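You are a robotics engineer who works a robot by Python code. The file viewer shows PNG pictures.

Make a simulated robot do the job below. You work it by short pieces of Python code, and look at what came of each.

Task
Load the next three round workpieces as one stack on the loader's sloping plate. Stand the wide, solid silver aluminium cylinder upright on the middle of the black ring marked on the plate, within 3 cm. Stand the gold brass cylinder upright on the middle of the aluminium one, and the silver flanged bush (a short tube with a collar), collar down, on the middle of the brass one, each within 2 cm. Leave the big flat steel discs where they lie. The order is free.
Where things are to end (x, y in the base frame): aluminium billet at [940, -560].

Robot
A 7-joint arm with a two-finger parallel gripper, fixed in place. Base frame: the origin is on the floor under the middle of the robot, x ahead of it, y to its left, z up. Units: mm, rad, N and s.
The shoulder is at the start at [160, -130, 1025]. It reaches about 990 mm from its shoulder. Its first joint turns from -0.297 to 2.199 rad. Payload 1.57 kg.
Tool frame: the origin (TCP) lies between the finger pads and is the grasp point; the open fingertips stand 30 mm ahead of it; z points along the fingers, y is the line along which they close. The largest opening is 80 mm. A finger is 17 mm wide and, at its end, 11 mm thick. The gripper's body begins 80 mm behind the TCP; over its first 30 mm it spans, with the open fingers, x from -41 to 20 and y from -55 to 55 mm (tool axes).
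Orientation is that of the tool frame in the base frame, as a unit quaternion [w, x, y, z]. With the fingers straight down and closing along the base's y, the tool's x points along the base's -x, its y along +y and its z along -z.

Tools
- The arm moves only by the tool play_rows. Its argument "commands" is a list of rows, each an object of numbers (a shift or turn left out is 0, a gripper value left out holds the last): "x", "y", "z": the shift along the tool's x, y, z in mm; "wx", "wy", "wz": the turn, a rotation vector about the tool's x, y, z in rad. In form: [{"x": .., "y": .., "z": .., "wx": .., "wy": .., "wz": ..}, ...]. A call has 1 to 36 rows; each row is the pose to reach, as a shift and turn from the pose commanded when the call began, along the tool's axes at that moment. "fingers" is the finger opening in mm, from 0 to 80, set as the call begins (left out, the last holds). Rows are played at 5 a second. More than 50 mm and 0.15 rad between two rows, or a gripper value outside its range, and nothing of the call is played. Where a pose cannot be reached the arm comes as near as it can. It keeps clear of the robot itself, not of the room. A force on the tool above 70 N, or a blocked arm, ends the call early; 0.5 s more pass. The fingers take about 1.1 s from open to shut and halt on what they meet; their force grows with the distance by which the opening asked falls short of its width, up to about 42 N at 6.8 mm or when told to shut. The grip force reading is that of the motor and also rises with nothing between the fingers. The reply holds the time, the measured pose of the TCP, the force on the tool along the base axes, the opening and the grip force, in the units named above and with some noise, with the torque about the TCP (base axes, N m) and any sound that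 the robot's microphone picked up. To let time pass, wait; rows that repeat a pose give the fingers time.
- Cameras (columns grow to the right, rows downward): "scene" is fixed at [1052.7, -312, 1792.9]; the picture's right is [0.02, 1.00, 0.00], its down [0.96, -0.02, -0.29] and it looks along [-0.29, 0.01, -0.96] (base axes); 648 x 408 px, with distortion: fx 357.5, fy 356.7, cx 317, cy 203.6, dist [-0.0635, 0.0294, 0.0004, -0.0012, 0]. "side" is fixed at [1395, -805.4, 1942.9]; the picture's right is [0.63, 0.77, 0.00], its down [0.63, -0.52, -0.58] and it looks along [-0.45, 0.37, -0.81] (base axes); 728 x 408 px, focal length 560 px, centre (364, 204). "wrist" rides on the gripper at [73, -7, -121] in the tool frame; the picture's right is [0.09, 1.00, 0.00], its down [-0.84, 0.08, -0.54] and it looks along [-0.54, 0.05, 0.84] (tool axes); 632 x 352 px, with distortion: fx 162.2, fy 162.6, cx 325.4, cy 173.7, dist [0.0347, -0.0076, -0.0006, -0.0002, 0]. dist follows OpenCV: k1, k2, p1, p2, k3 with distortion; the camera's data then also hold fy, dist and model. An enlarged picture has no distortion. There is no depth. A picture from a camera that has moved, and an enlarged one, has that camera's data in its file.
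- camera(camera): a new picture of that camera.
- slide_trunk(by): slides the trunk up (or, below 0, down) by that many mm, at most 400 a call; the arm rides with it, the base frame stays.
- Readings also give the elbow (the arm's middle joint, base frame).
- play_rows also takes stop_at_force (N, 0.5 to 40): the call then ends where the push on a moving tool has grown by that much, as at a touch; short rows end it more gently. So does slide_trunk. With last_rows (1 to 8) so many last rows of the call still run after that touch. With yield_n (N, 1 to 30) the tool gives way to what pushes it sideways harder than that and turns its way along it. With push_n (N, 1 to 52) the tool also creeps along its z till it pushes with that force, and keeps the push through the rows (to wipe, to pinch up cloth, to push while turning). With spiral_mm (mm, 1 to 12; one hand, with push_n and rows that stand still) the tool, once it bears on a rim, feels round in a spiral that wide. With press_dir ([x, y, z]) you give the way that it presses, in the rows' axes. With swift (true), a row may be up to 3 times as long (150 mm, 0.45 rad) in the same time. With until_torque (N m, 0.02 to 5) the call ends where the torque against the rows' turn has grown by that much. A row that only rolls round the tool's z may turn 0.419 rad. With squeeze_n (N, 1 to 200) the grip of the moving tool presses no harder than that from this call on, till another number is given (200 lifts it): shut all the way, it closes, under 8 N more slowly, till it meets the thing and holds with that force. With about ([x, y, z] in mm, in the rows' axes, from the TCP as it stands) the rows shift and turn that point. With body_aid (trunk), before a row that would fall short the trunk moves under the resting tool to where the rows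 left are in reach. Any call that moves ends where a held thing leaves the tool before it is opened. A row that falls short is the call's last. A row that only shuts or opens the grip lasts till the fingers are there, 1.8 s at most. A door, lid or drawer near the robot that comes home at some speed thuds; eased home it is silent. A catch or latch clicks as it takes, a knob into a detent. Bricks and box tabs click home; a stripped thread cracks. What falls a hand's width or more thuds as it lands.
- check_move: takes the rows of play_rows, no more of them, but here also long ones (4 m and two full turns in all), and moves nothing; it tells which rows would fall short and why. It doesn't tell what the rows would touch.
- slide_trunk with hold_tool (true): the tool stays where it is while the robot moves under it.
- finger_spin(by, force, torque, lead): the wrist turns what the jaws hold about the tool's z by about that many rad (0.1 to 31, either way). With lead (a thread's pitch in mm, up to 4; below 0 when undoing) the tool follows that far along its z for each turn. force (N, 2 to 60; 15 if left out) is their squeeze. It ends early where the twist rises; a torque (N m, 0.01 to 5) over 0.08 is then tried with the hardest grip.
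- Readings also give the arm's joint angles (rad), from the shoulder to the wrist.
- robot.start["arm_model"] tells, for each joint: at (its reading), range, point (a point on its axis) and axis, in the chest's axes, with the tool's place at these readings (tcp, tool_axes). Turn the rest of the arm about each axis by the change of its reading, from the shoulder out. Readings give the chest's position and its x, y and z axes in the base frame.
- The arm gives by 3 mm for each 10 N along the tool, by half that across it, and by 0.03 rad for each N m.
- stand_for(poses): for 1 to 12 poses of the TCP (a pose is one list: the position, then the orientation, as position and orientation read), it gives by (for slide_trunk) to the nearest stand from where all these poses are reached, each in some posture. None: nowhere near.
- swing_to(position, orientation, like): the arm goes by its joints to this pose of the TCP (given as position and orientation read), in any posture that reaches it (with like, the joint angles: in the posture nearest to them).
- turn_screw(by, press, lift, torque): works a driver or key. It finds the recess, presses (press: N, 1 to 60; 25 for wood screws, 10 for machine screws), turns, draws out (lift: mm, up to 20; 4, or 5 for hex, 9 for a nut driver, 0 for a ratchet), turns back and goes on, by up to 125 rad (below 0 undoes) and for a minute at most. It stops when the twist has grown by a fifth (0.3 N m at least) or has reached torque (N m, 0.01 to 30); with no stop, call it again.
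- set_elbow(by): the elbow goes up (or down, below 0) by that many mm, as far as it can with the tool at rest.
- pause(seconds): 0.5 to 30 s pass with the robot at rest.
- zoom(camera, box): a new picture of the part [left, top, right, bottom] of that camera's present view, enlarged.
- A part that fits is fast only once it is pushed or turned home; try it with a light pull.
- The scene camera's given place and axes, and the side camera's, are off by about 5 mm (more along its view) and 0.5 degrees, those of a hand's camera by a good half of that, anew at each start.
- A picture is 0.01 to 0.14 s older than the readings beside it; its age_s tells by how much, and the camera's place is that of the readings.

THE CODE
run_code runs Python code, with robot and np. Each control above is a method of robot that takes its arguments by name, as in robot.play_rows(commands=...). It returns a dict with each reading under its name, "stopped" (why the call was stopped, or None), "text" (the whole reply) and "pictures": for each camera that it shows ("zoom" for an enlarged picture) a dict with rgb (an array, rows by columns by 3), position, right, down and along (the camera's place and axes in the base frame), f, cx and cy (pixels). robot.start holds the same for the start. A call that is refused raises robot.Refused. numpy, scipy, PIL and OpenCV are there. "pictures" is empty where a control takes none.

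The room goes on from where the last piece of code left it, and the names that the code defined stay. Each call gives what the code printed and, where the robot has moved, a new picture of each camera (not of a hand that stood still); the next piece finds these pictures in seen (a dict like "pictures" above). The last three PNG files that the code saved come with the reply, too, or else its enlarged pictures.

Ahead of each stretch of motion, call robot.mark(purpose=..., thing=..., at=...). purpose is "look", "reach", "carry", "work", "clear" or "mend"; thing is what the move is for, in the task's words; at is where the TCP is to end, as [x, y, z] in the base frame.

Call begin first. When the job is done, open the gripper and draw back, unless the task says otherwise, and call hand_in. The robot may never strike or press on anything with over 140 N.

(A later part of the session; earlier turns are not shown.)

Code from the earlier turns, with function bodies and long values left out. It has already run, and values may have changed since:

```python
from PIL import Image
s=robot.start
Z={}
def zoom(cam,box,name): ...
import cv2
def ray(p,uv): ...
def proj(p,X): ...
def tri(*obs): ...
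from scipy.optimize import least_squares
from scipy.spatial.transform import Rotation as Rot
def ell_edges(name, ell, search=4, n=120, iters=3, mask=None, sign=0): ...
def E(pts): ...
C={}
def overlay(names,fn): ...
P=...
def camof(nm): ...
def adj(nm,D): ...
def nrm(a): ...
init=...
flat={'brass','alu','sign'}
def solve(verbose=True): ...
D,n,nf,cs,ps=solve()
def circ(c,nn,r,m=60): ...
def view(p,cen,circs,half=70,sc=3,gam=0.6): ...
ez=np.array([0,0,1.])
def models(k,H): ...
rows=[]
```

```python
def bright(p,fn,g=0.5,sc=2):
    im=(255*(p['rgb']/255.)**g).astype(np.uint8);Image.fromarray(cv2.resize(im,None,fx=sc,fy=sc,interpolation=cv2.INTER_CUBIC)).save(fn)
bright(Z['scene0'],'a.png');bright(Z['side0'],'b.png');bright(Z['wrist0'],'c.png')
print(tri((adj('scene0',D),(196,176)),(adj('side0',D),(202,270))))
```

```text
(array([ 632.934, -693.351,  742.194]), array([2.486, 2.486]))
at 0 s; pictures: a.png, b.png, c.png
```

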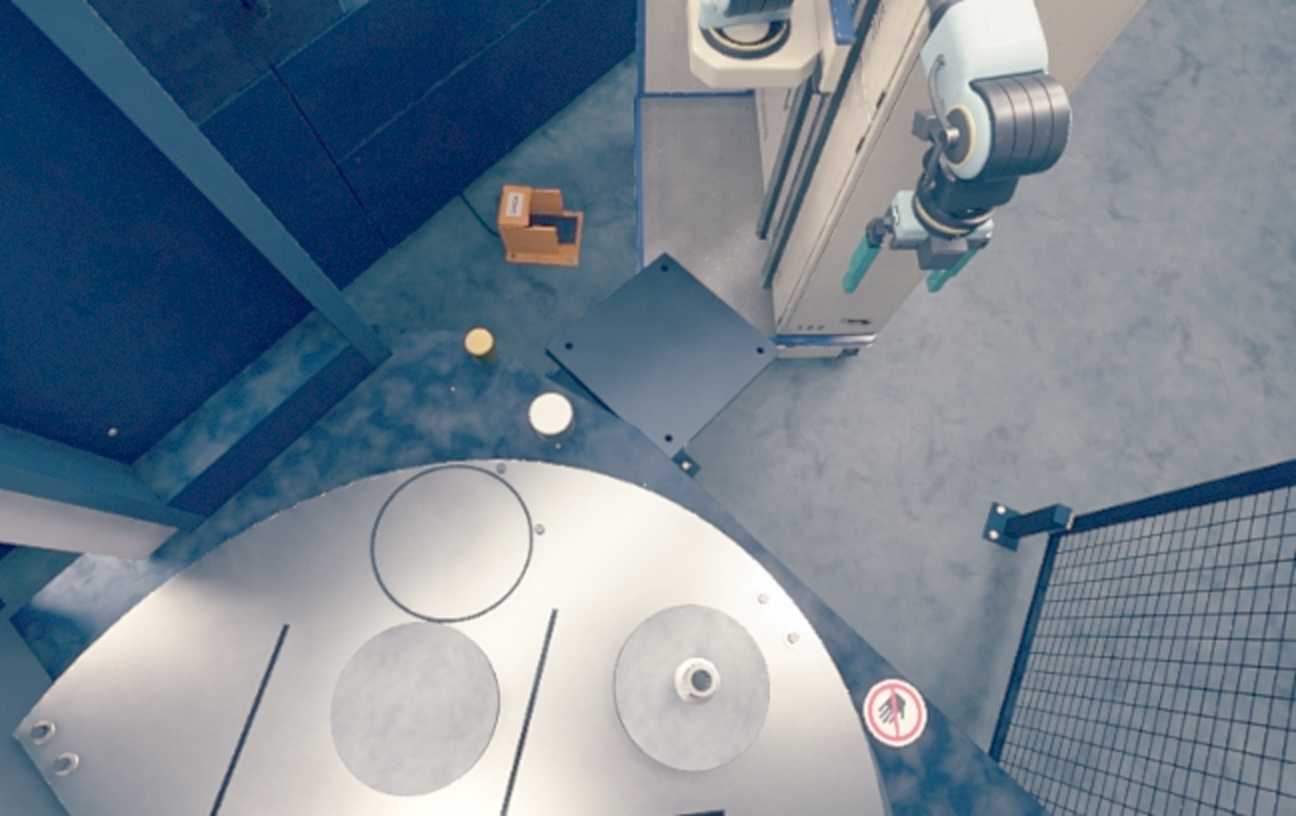

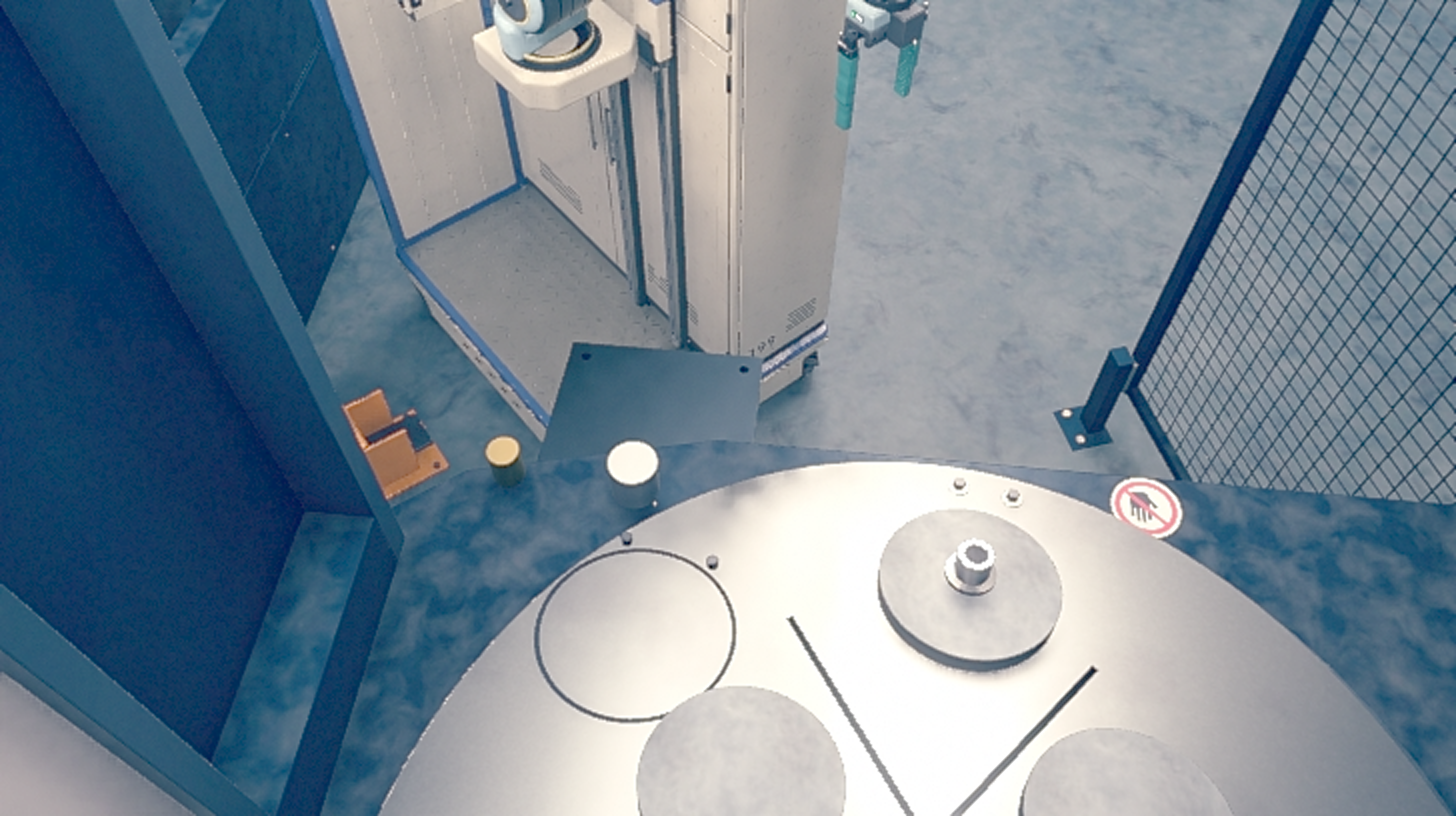

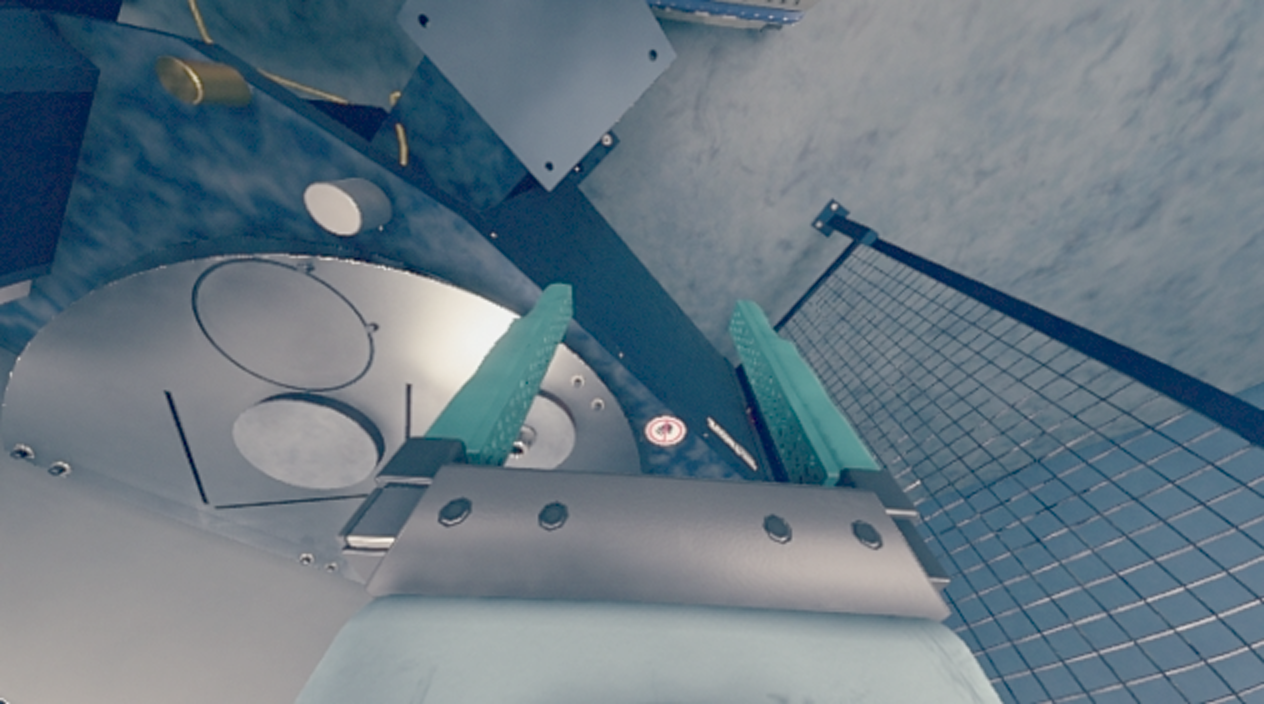

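```python
AM=s['arm_model'];q0=np.array(AM['at']);JP=np.array(AM['point']);JA=np.array(AM['axis']);JR=np.array(AM['range'])
chest=np.array(s['chest position'])
def fk(q,ch=None):
    ch=chest if ch is None else ch
    R=np.eye(3);t=np.zeros(3);pts=[]
    for i in range(7):
        pts.append(R@JP[i]+t+ch)
        Ri=Rot.from_rotvec(JA[i]/np.linalg.norm(JA[i])*(q[i]-q0[i])).as_matrix()
        t=t+R@(JP[i]-Ri@JP[i]);R=R@Ri
    return R@np.array(AM['tcp'])+t+ch,R@np.array(AM['tool_axes']).T,np.array(pts)
def ik(p,R,qs,ch=None):
    def f(q):
        a,b,_=fk(q,ch);return np.concatenate([a-p,300*Rot.from_matrix(b@R.T).as_rotvec(),0.5*(q-qs)])
    so=least_squares(f,np.clip(qs,JR[:,0]+1e-3,JR[:,1]-1e-3),bounds=(JR[:,0],JR[:,1]));return so.x,np.linalg.norm(so.fun[:6])
def ori(az,th,nn=None):
    az,th=np.radians([az,th]);z=np.array([np.sin(th)*np.cos(az),np.sin(th)*np.sin(az),-np.cos(th)]);y=np.array([-np.sin(az),np.cos(az),0])
    R=np.array([np.cross(y,z),y,z]).T
    if nn is not None:
        ax=np.cross(ez,nn);R=Rot.from_rotvec(ax/np.linalg.norm(ax)*np.arccos(nn[2])).as_matrix()@R
    return R
def q2R(q): return Rot.from_quat([q[1],q[2],q[3],q[0]]).as_matrix()
def R2q(R): q=Rot.from_matrix(R).as_quat();return [float(q[3]),*map(float,q[:3])]
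cmd=[np.array(s['position']),q2R(s['orientation'])]
def torows(poses):
    rows=[]
    for p,R in poses:
        d=cmd[1].T@(p-cmd[0]);w=Rot.from_matrix(cmd[1].T@R).as_rotvec()
        rows.append(dict(zip(['x','y','z','wx','wy','wz'],map(float,[*d,*w]))))
    return rows
ring=np.array([939,-560.5,818.]);
T={}
T['alu']=(cs['alu'][:3]-ez*20,ori(-27,40))
T['alu_p']=(ring+n*37,ori(-27,40,n))
T['brass']=(cs['brass'][:3]-ez*17,ori(-40,40))
T['brass_p']=(ring+n*92,ori(-27,40,n))
for th,ah in ((55,15),(58,12),(60,12),(62,10),(65,10)):
    R=ori(-3,th,n);T['bush%d'%th]=(cs['bush'][:3]-n*13-R[:,2]*ah,R)
T['bush_p']=(ring+n*136,ori(-27,60,n))
for k,(p,R) in T.items():
    az=np.arctan2(p[1]+130,p[0]-160)
    q,e=ik(p,R,np.array([-az,1,0,1,0,0.3,0]));print(k,p,q,round(e,1),np.linalg.norm(p-225*R[:,2]-[160,-130.3,1025]).round())
    print('   ',robot.check_move(commands=torows([(p,R)]))['text'])
```

```text
alu [ 755.624 -432.327  787.121] [ 0.466  0.851 -0.003  1.827  0.003 -0.234  0.001] 0.0 527.0
    every row is in reach
alu_p [ 935.344 -556.837  854.636] [ 0.496  1.176 -0.009  0.899 -0.021  0.235 -0.023] 0.0 719.0
    every row is in reach
brass [ 639.476 -543.063  784.441] [ 0.722  0.812  0.011  1.949 -0.014 -0.318 -0.005] 0.0 493.0
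    every row is in reach
brass_p [ 929.908 -551.391  909.095] [ 0.492  1.076 -0.011  0.949 -0.021  0.284 -0.021] 0.0 712.0
    every row is in reach
bush55 [1105.929 -234.303  864.592] [ 0.113  1.411  0.017  0.487 -0.042  0.177 -0.082] 0.0 756.0
    every row is in reach
bush58 [1108.248 -234.624  862.588] [ 0.119  1.411  0.033  0.524 -0.055  0.089 -0.084] 0.0 754.0
    every row is in reach
bush60 [1108.069 -234.65   862.211] [ 0.123  1.401  0.042  0.567 -0.07   0.021 -0.078] 0.0 752.0
    every row is in reach
bush62 [1109.751 -234.853  861.08 ] [ 0.127  1.409  0.052  0.574 -0.086 -0.028 -0.073] 0.0 751.0
    every row is in reach
bush65 [1109.565 -234.888  860.592] [ 0.131  1.406  0.054  0.613 -0.11  -0.117 -0.052] 0.0 748.0
    every row is in reach
bush_p [ 925.56  -547.035  952.663] [ 0.5    0.969 -0.     1.245 -0.029 -0.253 -0.022] 0.0 664.0
    every row is in reach
at 0 s; pictures: scene, wrist, side
```

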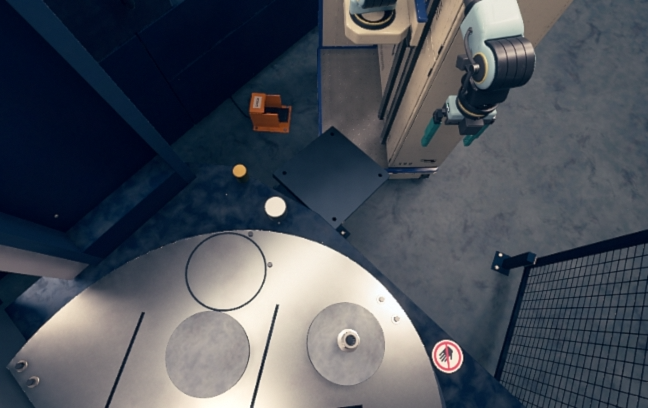

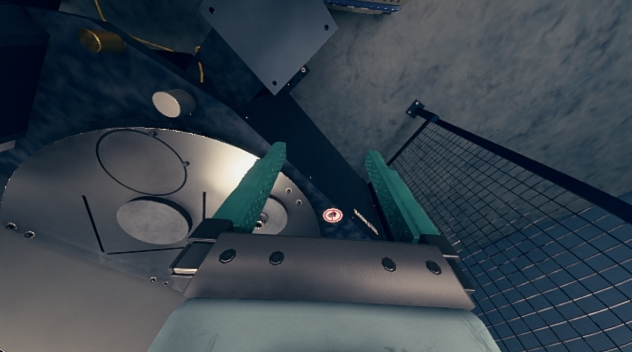

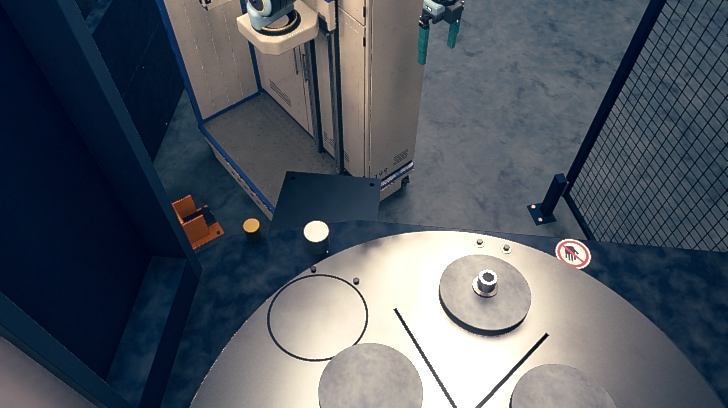

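```python
from math import comb
from scipy.spatial.transform import Slerp
def curve(ctrl,R1,step=42,rstep=0.11,rspan=(0,1),ramp=0.25,nmin=3):
    Pn=np.array([cmd[0]]+[np.array(c,float) for c in ctrl]);m=len(Pn)-1
    u=np.linspace(0,1,600);B=sum(comb(m,i)*((1-u)**(m-i)*u**i)[:,None]*Pn[i] for i in range(m+1))
    L=np.r_[0,np.cumsum(np.linalg.norm(np.diff(B,axis=0),axis=1))]
    sl=Slerp([0,1],Rot.from_matrix([cmd[1],R1]))
    v=np.clip(np.minimum(u,1-u)/ramp,0,1);v=0.12+np.sin(v*np.pi/2);S=np.r_[0,np.cumsum(v[1:])];S/=S[-1]
    for N in range(nmin,80):
        ss=np.interp(np.arange(1,N+1)/N,u,S);out=[]
        for a in ss:
            p=np.array([np.interp(a*L[-1],L,B[:,j]) for j in range(3)])
            b=np.clip((a-rspan[0])/(rspan[1]-rspan[0]),0,1);b=b*b*(3-2*b)
            out.append((p,sl(b).as_matrix()))
        pp=[tuple(cmd)]+out
        if all(np.linalg.norm(a[0]-b[0])<=step and Rot.from_matrix(a[1].T@b[1]).magnitude()<=rstep for a,b in zip(pp,pp[1:])): return out
last=s
def play(poses,**kw):
    global last
    r=robot.play_rows(commands=torows(poses),**kw);last=r
    print(r['text'])
    if r['stopped']: cmd[0]=np.array(r['position']);cmd[1]=poses[-1][1].copy() if kw.get('stop_at_force') else q2R(r['orientation'])
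    else: cmd[0]=poses[-1][0].copy();cmd[1]=poses[-1][1].copy()
    print('err',np.array(r['position'])-poses[-1][0],Rot.from_matrix(q2R(r['orientation'])@poses[-1][1].T).as_rotvec())
    return r
def chk(poses):
    t=robot.check_move(commands=torows(poses))['text'];print(len(poses),t);return t.strip().startswith('every row is in reach')
g,Rg=T['alu'];pre=g-Rg[:,2]*75
ps_=curve([[712,-200,1085],pre-Rg[:,2]*90,pre],Rg,rspan=(0,0.95))
if chk(ps_):
    robot.mark(purpose='reach',thing='aluminium cylinder',at=g.tolist())
    play(ps_,fingers=80)
```

```text
15 every row is in reach
t: 4.0
position: [712.5, -408.5, 845.9]
orientation: [0.331, 0.22, 0.914, -0.08]
force: [-0.3, 0.2, 0.3]
ft_torque: [0.0, -0.02, 0.0]
grip_width: 80.0
grasp_force: 0.0
joint angles: [0.414, 0.656, -0.065, 2.012, -0.108, -0.223, 0.136]
elbow: [413.1, -246.4, 1316.8]
joints allow a turn about the tool's z of: [5.236, -4.363]
trunk travel left (down, up): [-600.0, 190.0]
chest position: [160.3, -0.7, 1024.7]
chest axes: [[1.0, 0.0, -0.0005], [0.0, 1.0, 0.0001], [0.0005, -0.0001, 1.0]]
err [-0.169  1.941  1.326] [ 0.001  0.003 -0.001]
at 4 s; pictures: scene, wrist, side
```

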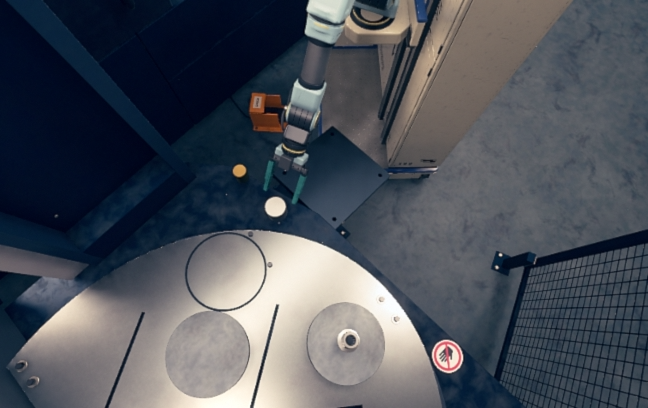

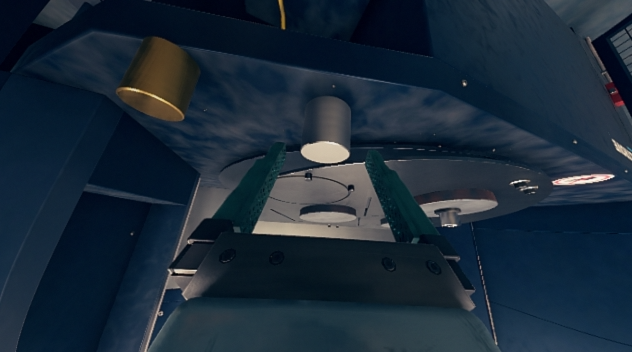

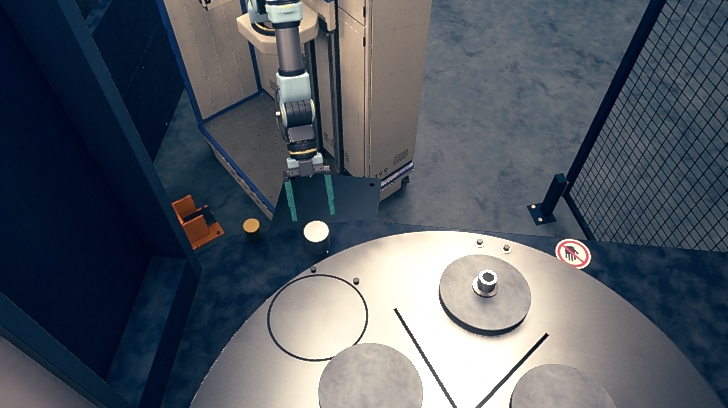

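```python
zoom('wrist',[265,85,385,215],'w1_alu');zoom('wrist',[100,28,215,130],'w1_brass');zoom('wrist',[405,165,545,240],'w1_bush')
def draw(nm,circs,pts=(),sc=2,gam=.6):
    p=adj(nm,D);im=cv2.resize((255*(p['rgb']/255.)**gam).astype(np.uint8),None,fx=sc,fy=sc,interpolation=cv2.INTER_CUBIC)
    for c in list(circs)+[np.array(x).reshape(1,3) for x in pts]:
        for q in proj(p,c).reshape(-1,2):
            if abs(q).max()<5000: cv2.circle(im,(int(round((q[0]+.5)*sc-.5)),int(round((q[1]+.5)*sc-.5))),1,(255,0,0),-1)
    Image.fromarray(im).save(nm+'.png')
draw('w1_alu',models('alu',57)+[circ(cs['ring_i'][:3],n,106)],[ps['pin1'],ps['pin2']])
draw('w1_brass',models('brass',52));draw('w1_bush',models('bush',40)+[circ(cs['disc'][:3],n,100)],[ps['bolt1'],ps['bolt2']])
```

```text
w1_alu (351, 632, 3) {'position': array([ 589.8, -353.7,  892.9]), 'right': array([ 0.392,  0.918, -0.06 ]), 'down': array([ 0.299, -0.065,  0.952]), 'along': array([ 0.87 , -0.391, -0.3  ]), 'f': 442.5, 'cx': 317.0, 'cy': 238.7, 'age_s': 0.033}
w1_brass (351, 632, 3) {'position': array([ 589.8, -353.7,  892.9]), 'right': array([ 0.392,  0.918, -0.06 ]), 'down': array([ 0.299, -0.065,  0.952]), 'along': array([ 0.87 , -0.391, -0.3  ]), 'f': 575.3, 'cx': 890.4, 'cy': 499.3, 'age_s': 0.033}
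w1_bush (351, 632, 3) {'position': array([ 589.8, -353.7,  892.9]), 'right': array([ 0.392,  0.918, -0.06 ]), 'down': array([ 0.299, -0.065,  0.952]), 'along': array([ 0.87 , -0.391, -0.3  ]), 'f': 769.6, 'cx': -373.6, 'cy': 40.7, 'age_s': 0.033}
at 4 s; pictures: w1_alu.png, w1_brass.png, w1_bush.png
```

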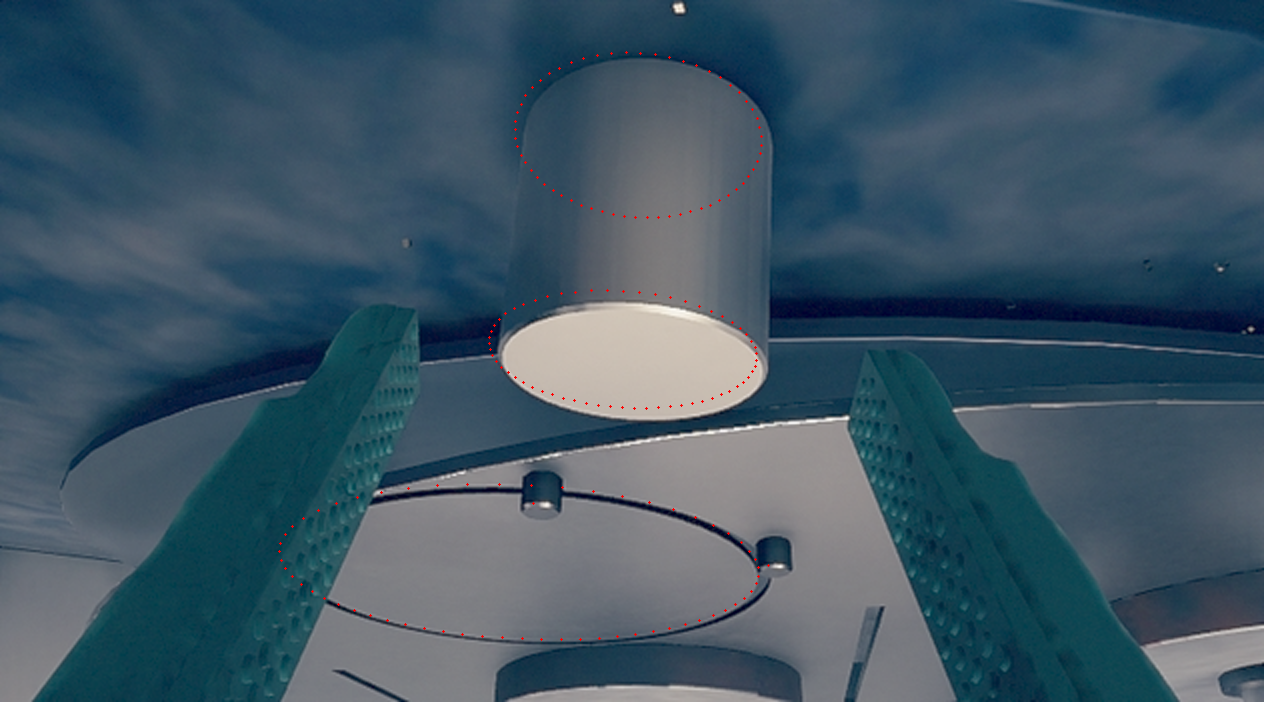

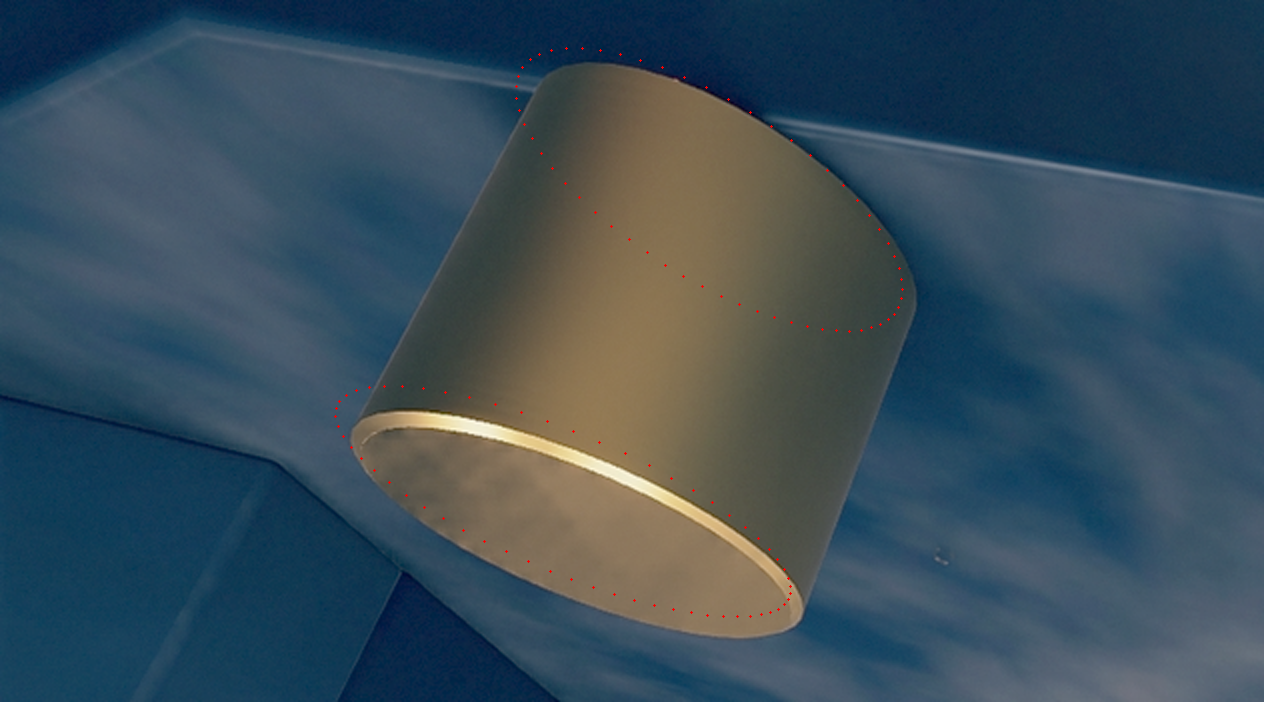

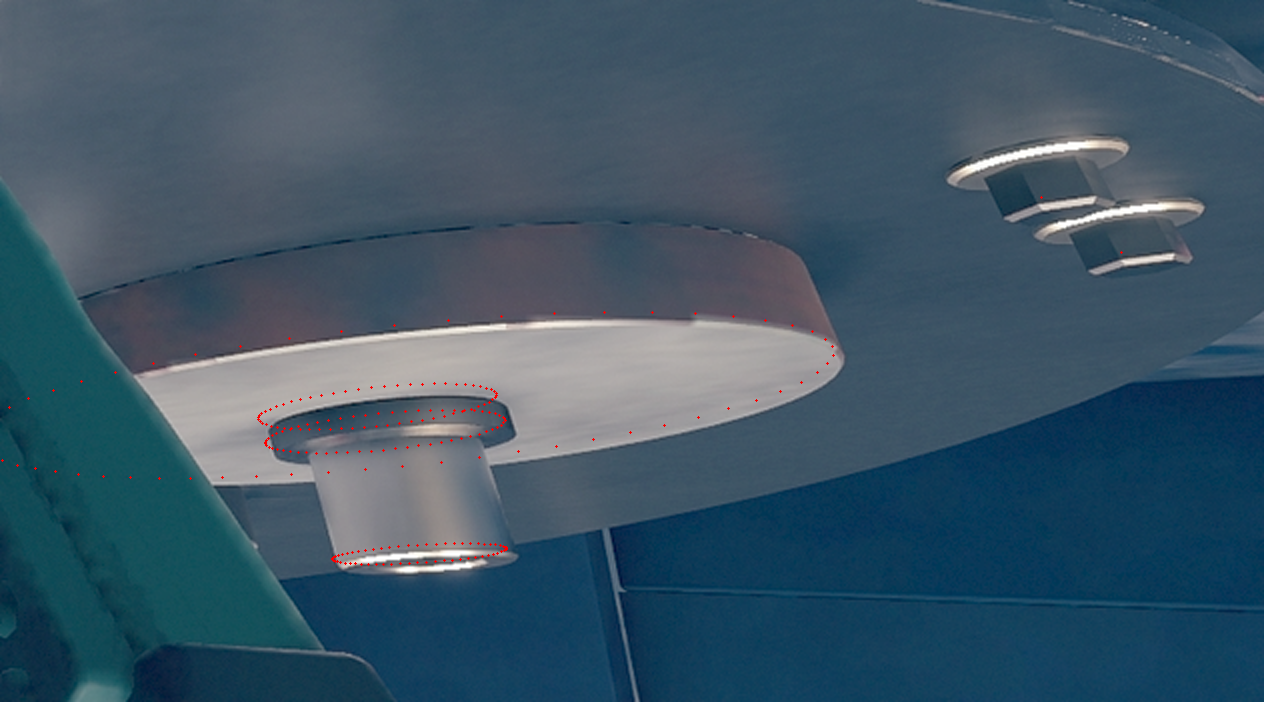

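```python
h=lambda L:(np.array(L,np.float32)+.5)/2-.5
C['alu'].append(('w1_alu',h([(500,352),(540,315),(620,305),(700,318),(764,366),(740,400),(650,420),(560,404)])))
C['brass'].append(('w1_brass',h([(356,440),(420,419),(560,448),(700,515),(798,606),(740,637),(600,610),(450,540)])))
C['bush'].append(('w1_bush',h([(337,566),(516,557)])))
C['bush'].pop()
P['pin1'].append(('w1_alu',tuple(h([(541,511)])[0])));P['pin2'].append(('w1_alu',tuple(h([(775,571)])[0])))
P['slot'].append(('w1_alu',tuple(h([(876,607)])[0])))
P['bolt1'].append(('w1_bush',tuple(h([(1060,212)])[0])));P['bolt2'].append(('w1_bush',tuple(h([(1140,266)])[0])))
P['bushtop']=[('sc_bush',(324.5,192.4)),('si_bush',(376,143.5)),('w1_bush',tuple(h([(427,562)])[0]))]
D,n,nf,cs,ps=solve(False)
pm=np.array(last['position']);Rm=q2R(last['orientation'])
draw('w1_alu',models('alu',58)+[circ(cs['ring_i'][:3],n,106)],[ps['pin1'],ps['pin2']]+[pm+Rm@[a,b,30] for a in(-8.5,8.5) for b in (-40,40)])
draw('w1_brass',models('brass',53));draw('w1_bush',models('bush',39)+[circ(cs['disc'][:3],n,100)],[ps['bolt1'],ps['bolt2']])
```

```text
{'scene': array([ 0.543,  1.317,  3.296,  0.008, -0.006, -0.006]), 'side': array([-1.809, -3.198,  8.522,  0.002,  0.   , -0.004]), 'wrist': array([-0.389,  1.225,  1.122,  0.001, -0.001, -0.001])} n [-0.098  0.1    0.99 ] 8.042265686737327 [0.003 0.002] [-0.     0.001  1.   ]
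brass [ 640.246 -540.864  806.406   19.586] [0.786 1.725 1.392 0.075] h 14.380604905994996
alu [ 755.244 -430.997  811.353   29.376] [0.924 1.686 1.462 0.081] h 19.048210784025013
ring_o [ 936.251 -558.515  822.741  108.261] [1.03  1.809 1.494 0.172] h -0.12962494356735396
ring_i [ 936.342 -558.443  822.874  102.662] [1.031 1.809 1.494 0.165] h 0.0
disc [1122.343 -242.204  834.788   98.953] [1.369 1.864 1.777 0.178] h 25.297165400778443
disc2 [1140.645 -581.023  869.091   99.698] [1.243 1.908 1.581 0.2  ] h 23.543086697815696
sign [1170.38    37.334  753.615   41.888] [1.717 2.048 2.075 0.096] h -31.77521646659953
bush [1114.604 -234.524  873.191   19.233] [1.358 1.828 1.805 0.087] h 64.84733785646105
pin1 [ 834.663 -497.627  818.767] h 11.957978861124193
pin2 [ 921.073 -441.396  821.822] h 12.17204303939452
bolt1 [1016.15  -141.053  801.659] h 12.997819472083524
bolt2 [1068.539 -104.466  803.019] h 12.890282505804702
slot [1026.505 -418.731  817.727] h 0.08763504754533853
slotL [1044.403 -758.165  852.293] h -1.4279719335540675
bushtop [1114.712 -234.674  872.512] h 64.14965656980658
at 4 s; pictures: w1_alu.png, w1_brass.png, w1_bush.png
```

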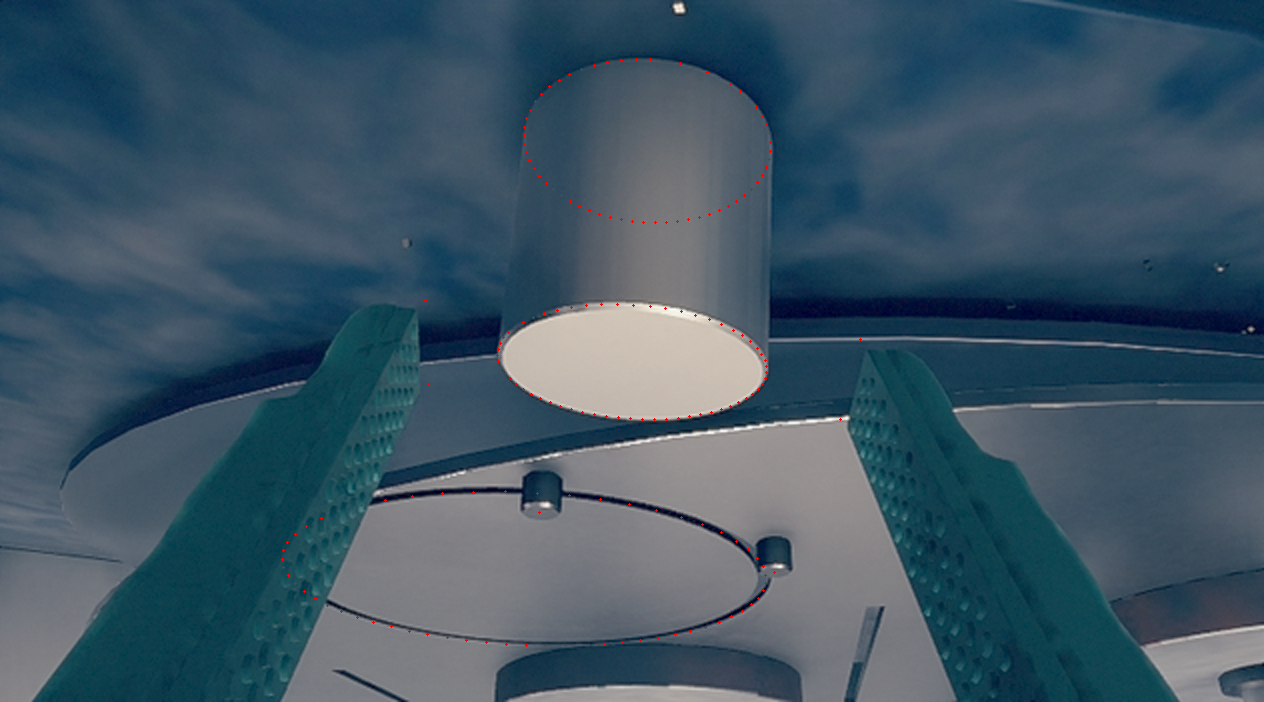

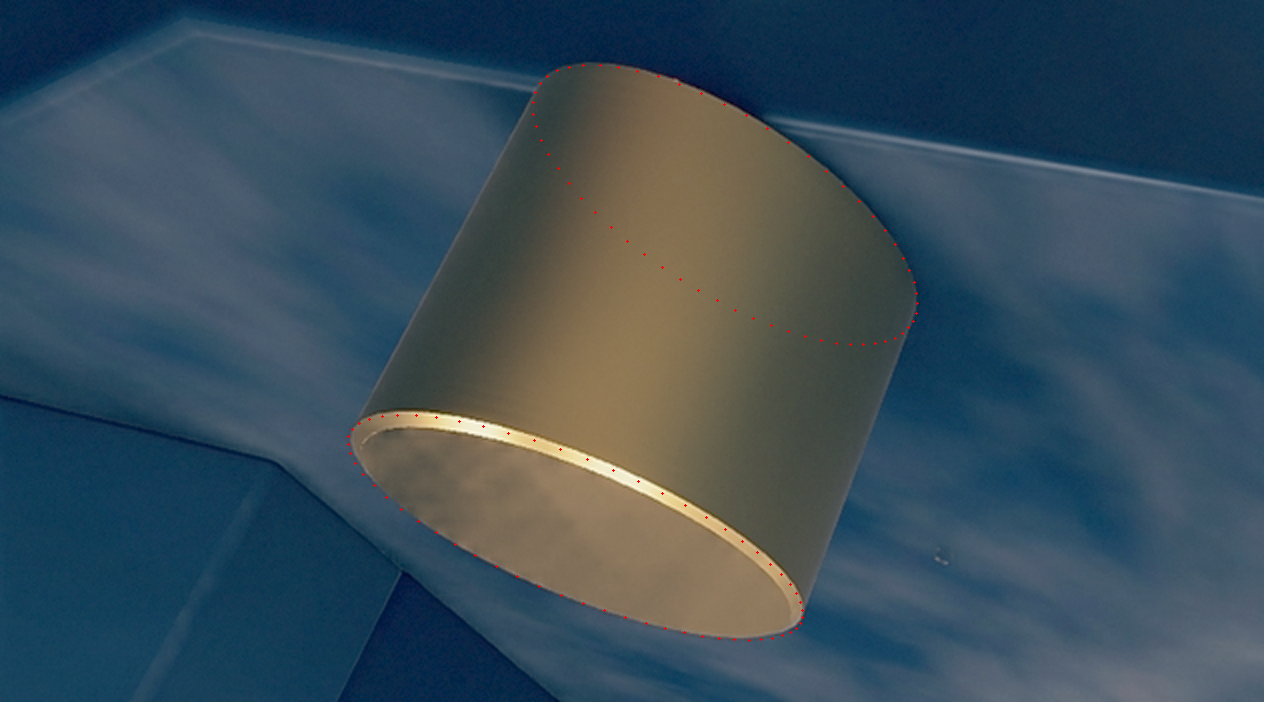

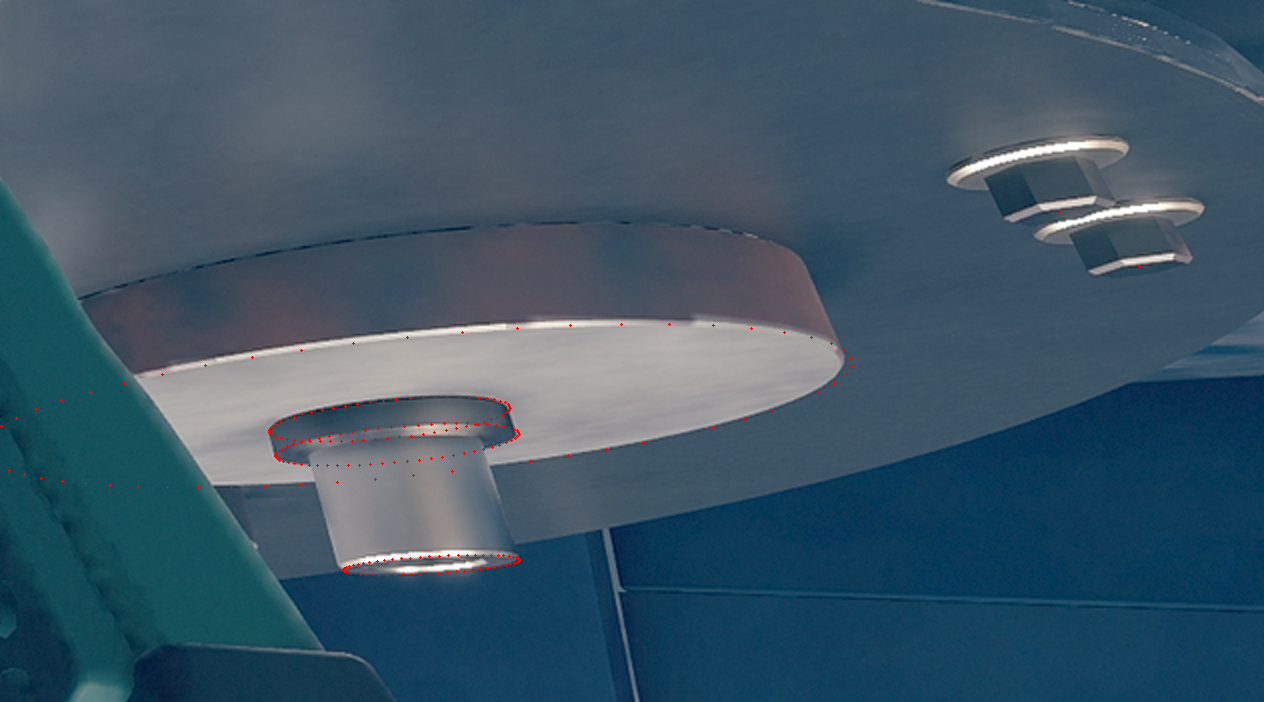

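```python
g=cs['alu'][:3]-ez*20
robot.mark(purpose='reach',thing='aluminium cylinder',at=g.tolist())
r=play(curve([g-[0,1.2,0.8]],Rg,step=22))
if not r['stopped'] and np.linalg.norm(r['force'])<4 and np.linalg.norm(np.array(r['position'])-g)<4:
    r=play([tuple(cmd)],fingers=0)
    grasp_alu=(np.array(r['position']),q2R(r['orientation']))
```

```text
t: 5.2
position: [754.8, -432.2, 790.7]
orientation: [0.331, 0.22, 0.914, -0.08]
force: [0.3, -0.5, -0.4]
ft_torque: [-0.02, -0.05, -0.03]
grip_width: 80.0
grasp_force: 0.1
joint angles: [0.429, 0.84, -0.052, 1.829, -0.108, -0.223, 0.138]
elbow: [456.6, -269.5, 1261.2]
joints allow a turn about the tool's z of: [5.236, -4.538]
trunk travel left (down, up): [-600.0, 190.0]
chest position: [160.4, -0.8, 1024.7]
chest axes: [[1.0, 0.0, -0.0006], [0.0, 1.0, 0.0002], [0.0006, -0.0002, 1.0]]
err [-0.444 -0.003  0.147] [ 0.001  0.003 -0.001]
t: 6.4
position: [754.5, -432.1, 791.0]
orientation: [0.331, 0.22, 0.914, -0.08]
force: [1.2, 0.1, 0.5]
mean force: [0.61, -0.02, 0.16]
ft_torque: [-0.02, -0.04, -0.02]
grip_width: 59.2
grasp_force: 41.5
joint angles: [0.429, 0.84, -0.052, 1.831, -0.108, -0.223, 0.138]
elbow: [452.5, -266.8, 1262.9]
joints allow a turn about the tool's z of: [5.236, -4.538]
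trunk travel left (down, up): [-600.0, 190.0]
chest position: [160.5, -0.8, 1024.6]
chest axes: [[1.0, 0.0, -0.0006], [0.0, 1.0, 0.0001], [0.0006, -0.0001, 1.0]]
err [-0.744  0.097  0.447] [ 0.001  0.003 -0.001]
at 6 s; pictures: scene, wrist, side
```

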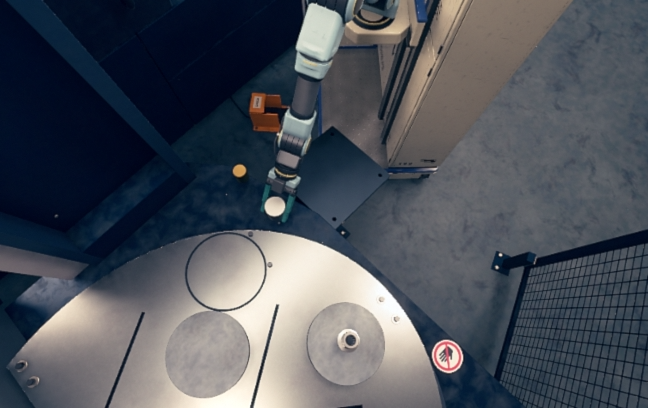

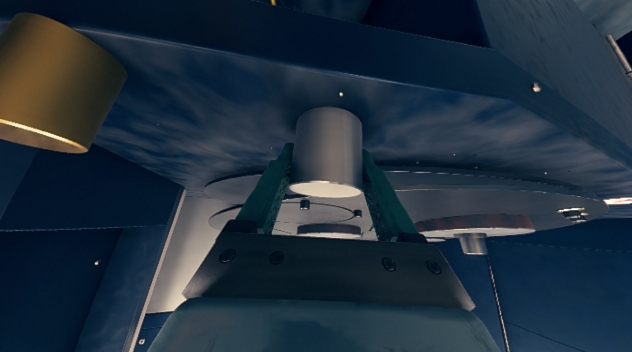

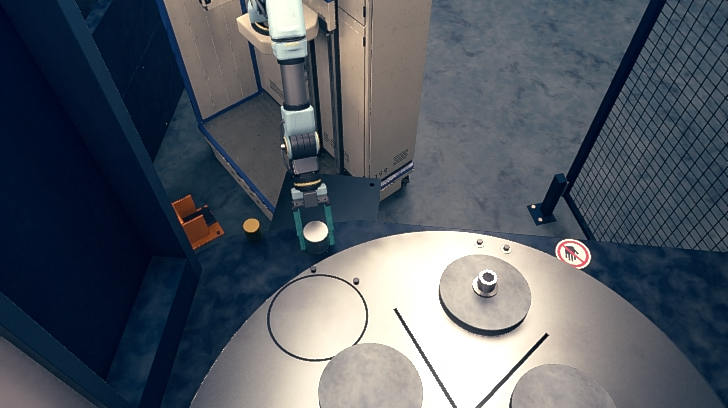

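```python
zoom('wrist',[265,90,395,220],'w2_held')
rc=cs['ring_i'][:3]
ring=np.array([938,-559.2,0]);ring[2]=rc[2]-((ring[:2]-rc[:2])@n[:2])/n[2]
Rp=ori(-27,40,n);pl=ring+n*38
ps_=curve([cmd[0]+[0,0,110],cmd[0]+[0,0,170],pl+n*90,pl+n*12],Rp,step=32,rspan=(0.15,0.9))
for p,R in ps_:
    ax=R@Rg.T@ez;b=circ(p-ax*38,ax,30)
    print(p,round(((b-rc)@n).min()),round(np.linalg.norm(p[:2]-cmd[0][:2])))
if chk(ps_):
    robot.mark(purpose='carry',thing='aluminium cylinder',at=pl.tolist())
    play(ps_)
    zoom('wrist',[265,90,395,220],'w3_held')
    pm=np.array(last['position']);Rm=q2R(last['orientation']);ax=Rm@grasp_alu[1].T@ez
    top=pm+Rm@grasp_alu[1].T@(cs['alu'][:3]-grasp_alu[0]);print(ax,n,top-58*ax-ring)
    draw('w2_held',models('alu',58));draw('w3_held',[circ(top,ax,29.8),circ(top-58*ax,ax,29.8),circ(rc,n,105.5)],[ps['pin1'],ps['pin2']])
```

```text
w2_held (351, 632, 3) {'position': array([ 632.7, -377.7,  837.1]), 'right': array([ 0.392,  0.918, -0.058]), 'down': array([ 0.297, -0.067,  0.952]), 'along': array([ 0.87 , -0.391, -0.299]), 'f': 442.2, 'cx': 303.5, 'cy': 225.3, 'age_s': 0.034}
[ 755.252 -432.202  800.669] -33 0
[ 755.533 -432.391  822.476] -12 0
[ 757.537 -433.736  851.637] 17 3
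[ 764.32  -438.296  881.736] 46 11
[ 779.079 -448.23   907.211] 69 29
[ 801.037 -463.04   923.531] 82 55
[ 826.159 -480.029  930.897] 86 86
[ 852.01  -497.574  931.543] 83 117
[ 877.514 -514.971  926.667] 74 148
[ 901.73  -531.63   916.149] 60 177
[ 921.381 -545.385  899.762] 41 201
[ 931.183 -552.567  882.102] 22 213
[ 933.115 -554.193  872.622] 12 216
13 every row is in reach
t: 9.3
position: [932.2, -553.2, 882.8]
orientation: [0.391, 0.208, 0.889, -0.116]
force: [-0.8, 0.7, 9.0]
ft_torque: [0.04, 0.05, -0.01]
grip_width: 59.0
grasp_force: 40.6
joint angles: [0.515, 1.119, 0.037, 0.935, -0.141, 0.25, 0.066]
elbow: [492.7, -317.5, 1163.7]
joints allow a turn about the tool's z of: [3.665, -3.665]
trunk travel left (down, up): [-600.0, 190.0]
chest position: [160.1, -0.6, 1025.0]
chest axes: [[1.0, 0.0, -0.0003], [0.0, 1.0, 0.0001], [0.0003, -0.0001, 1.0]]
err [-0.915  0.993 10.178] [-0.003 -0.008 -0.005]
w3_held (351, 632, 3) {'position': array([ 805.7, -495.6,  909.8]), 'right': array([ 0.401,  0.909, -0.111]), 'down': array([0.193, 0.034, 0.981]), 'along': array([ 0.895, -0.415, -0.162]), 'f': 442.2, 'cx': 303.5, 'cy': 225.3, 'age_s': 0.023}
[-0.108  0.104  0.989] [-0.098  0.1    0.99 ] [-0.985  3.182 22.432]
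at 9 s; pictures: scene, wrist, side, w2_held.png, w3_held.png
```

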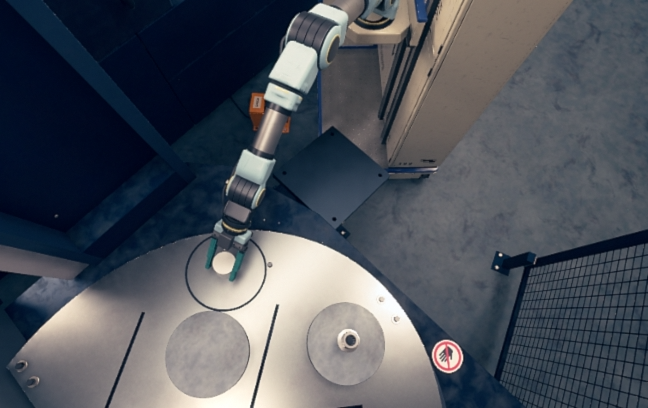

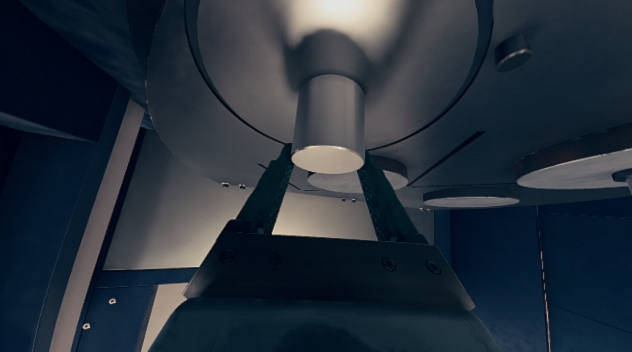

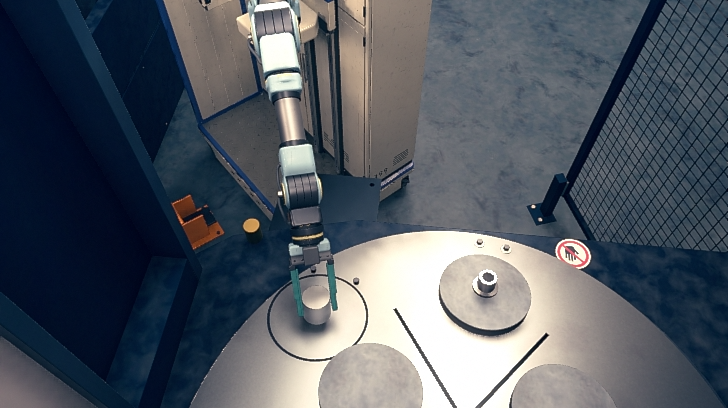

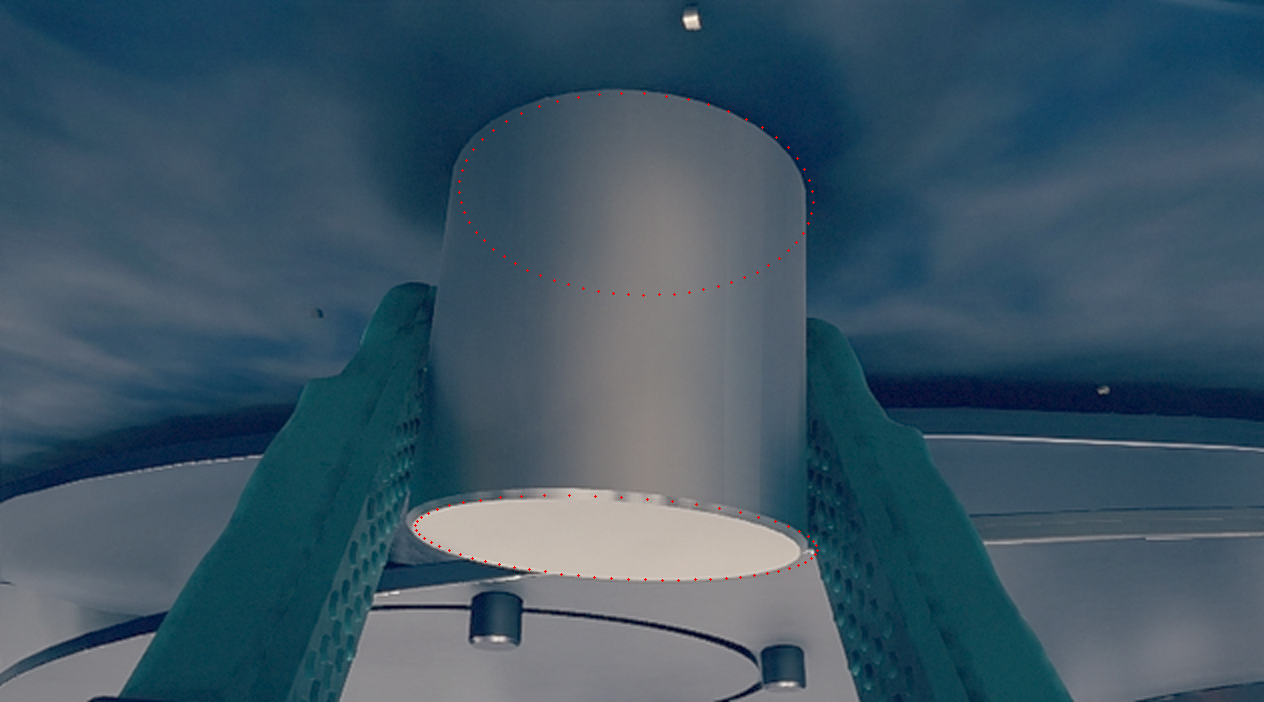

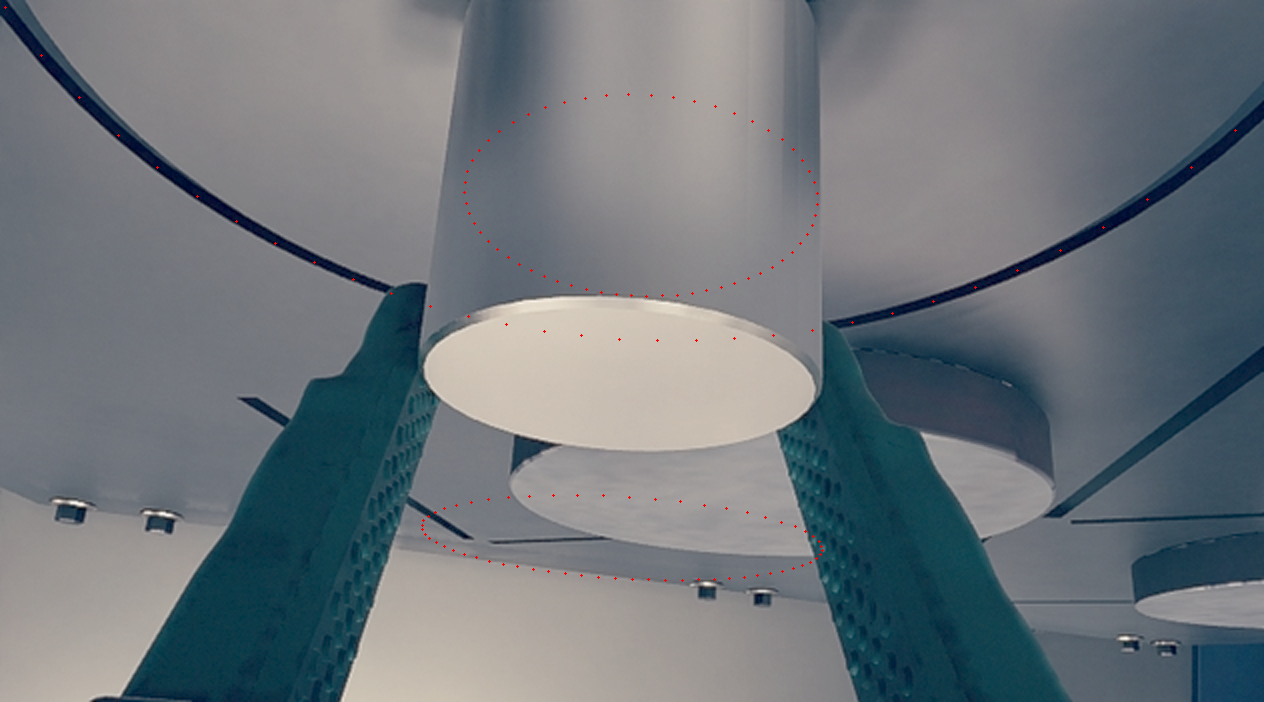

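```python
zoom('wrist',[255,40,405,190],'w4');zoom('scene',[170,220,290,320],'sc4');zoom('side',[255,255,385,370],'si4')
def fitcyl(obs,c0,a0,r,H,fixax=False):
    # obs: (name, 'top'/'bot', pts)
    def f(x):
        a=np.array(a0) if fixax else nrm(x[3:5]);out=[]
        for nm,w,pts in obs:
            cc=proj(adj(nm,D),circ(x[:3]-(H*a if w=='bot' else 0),a,r,720))
            out+= [np.linalg.norm(cc-q,axis=1).min() for q in pts]
        return np.array(out)
    so=least_squares(f,np.r_[c0,a0[0]/a0[2],a0[1]/a0[2]],x_scale=[1,1,1,.02,.02],diff_step=None)
    return so.x[:3],nrm(so.x[3:5]),so.fun
top0=ring+n*58
for nm in('w4','sc4','si4'): draw(nm,[circ(top0,n,29.8),circ(ring,n,29.8),circ(rc,n,105.5)])
```

```text
w4 (351, 632, 3) {'position': array([ 805.7, -495.6,  909.8]), 'right': array([ 0.401,  0.909, -0.111]), 'down': array([0.193, 0.034, 0.981]), 'along': array([ 0.895, -0.415, -0.162]), 'f': 387.4, 'cx': 305.1, 'cy': 312.1, 'age_s': 0.023}
sc4 (411, 648, 3) {'position': array([1052.7, -312. , 1792.9]), 'right': array([0.022, 1.   , 0.   ]), 'down': array([ 0.957, -0.021, -0.29 ]), 'along': array([-0.29 ,  0.006, -0.957]), 'f': 1440.9, 'cx': 678.6, 'cy': -66.4, 'age_s': 0.031}
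si4 (408, 728, 3) {'position': array([1395. , -805.4, 1942.9]), 'right': array([0.633, 0.774, 0.   ]), 'down': array([ 0.631, -0.516, -0.58 ]), 'along': array([-0.449,  0.367, -0.815]), 'f': 1988.5, 'cx': 520.1, 'cy': -180.9, 'age_s': 0.015}
at 9 s; pictures: w4.png, sc4.png, si4.png
```

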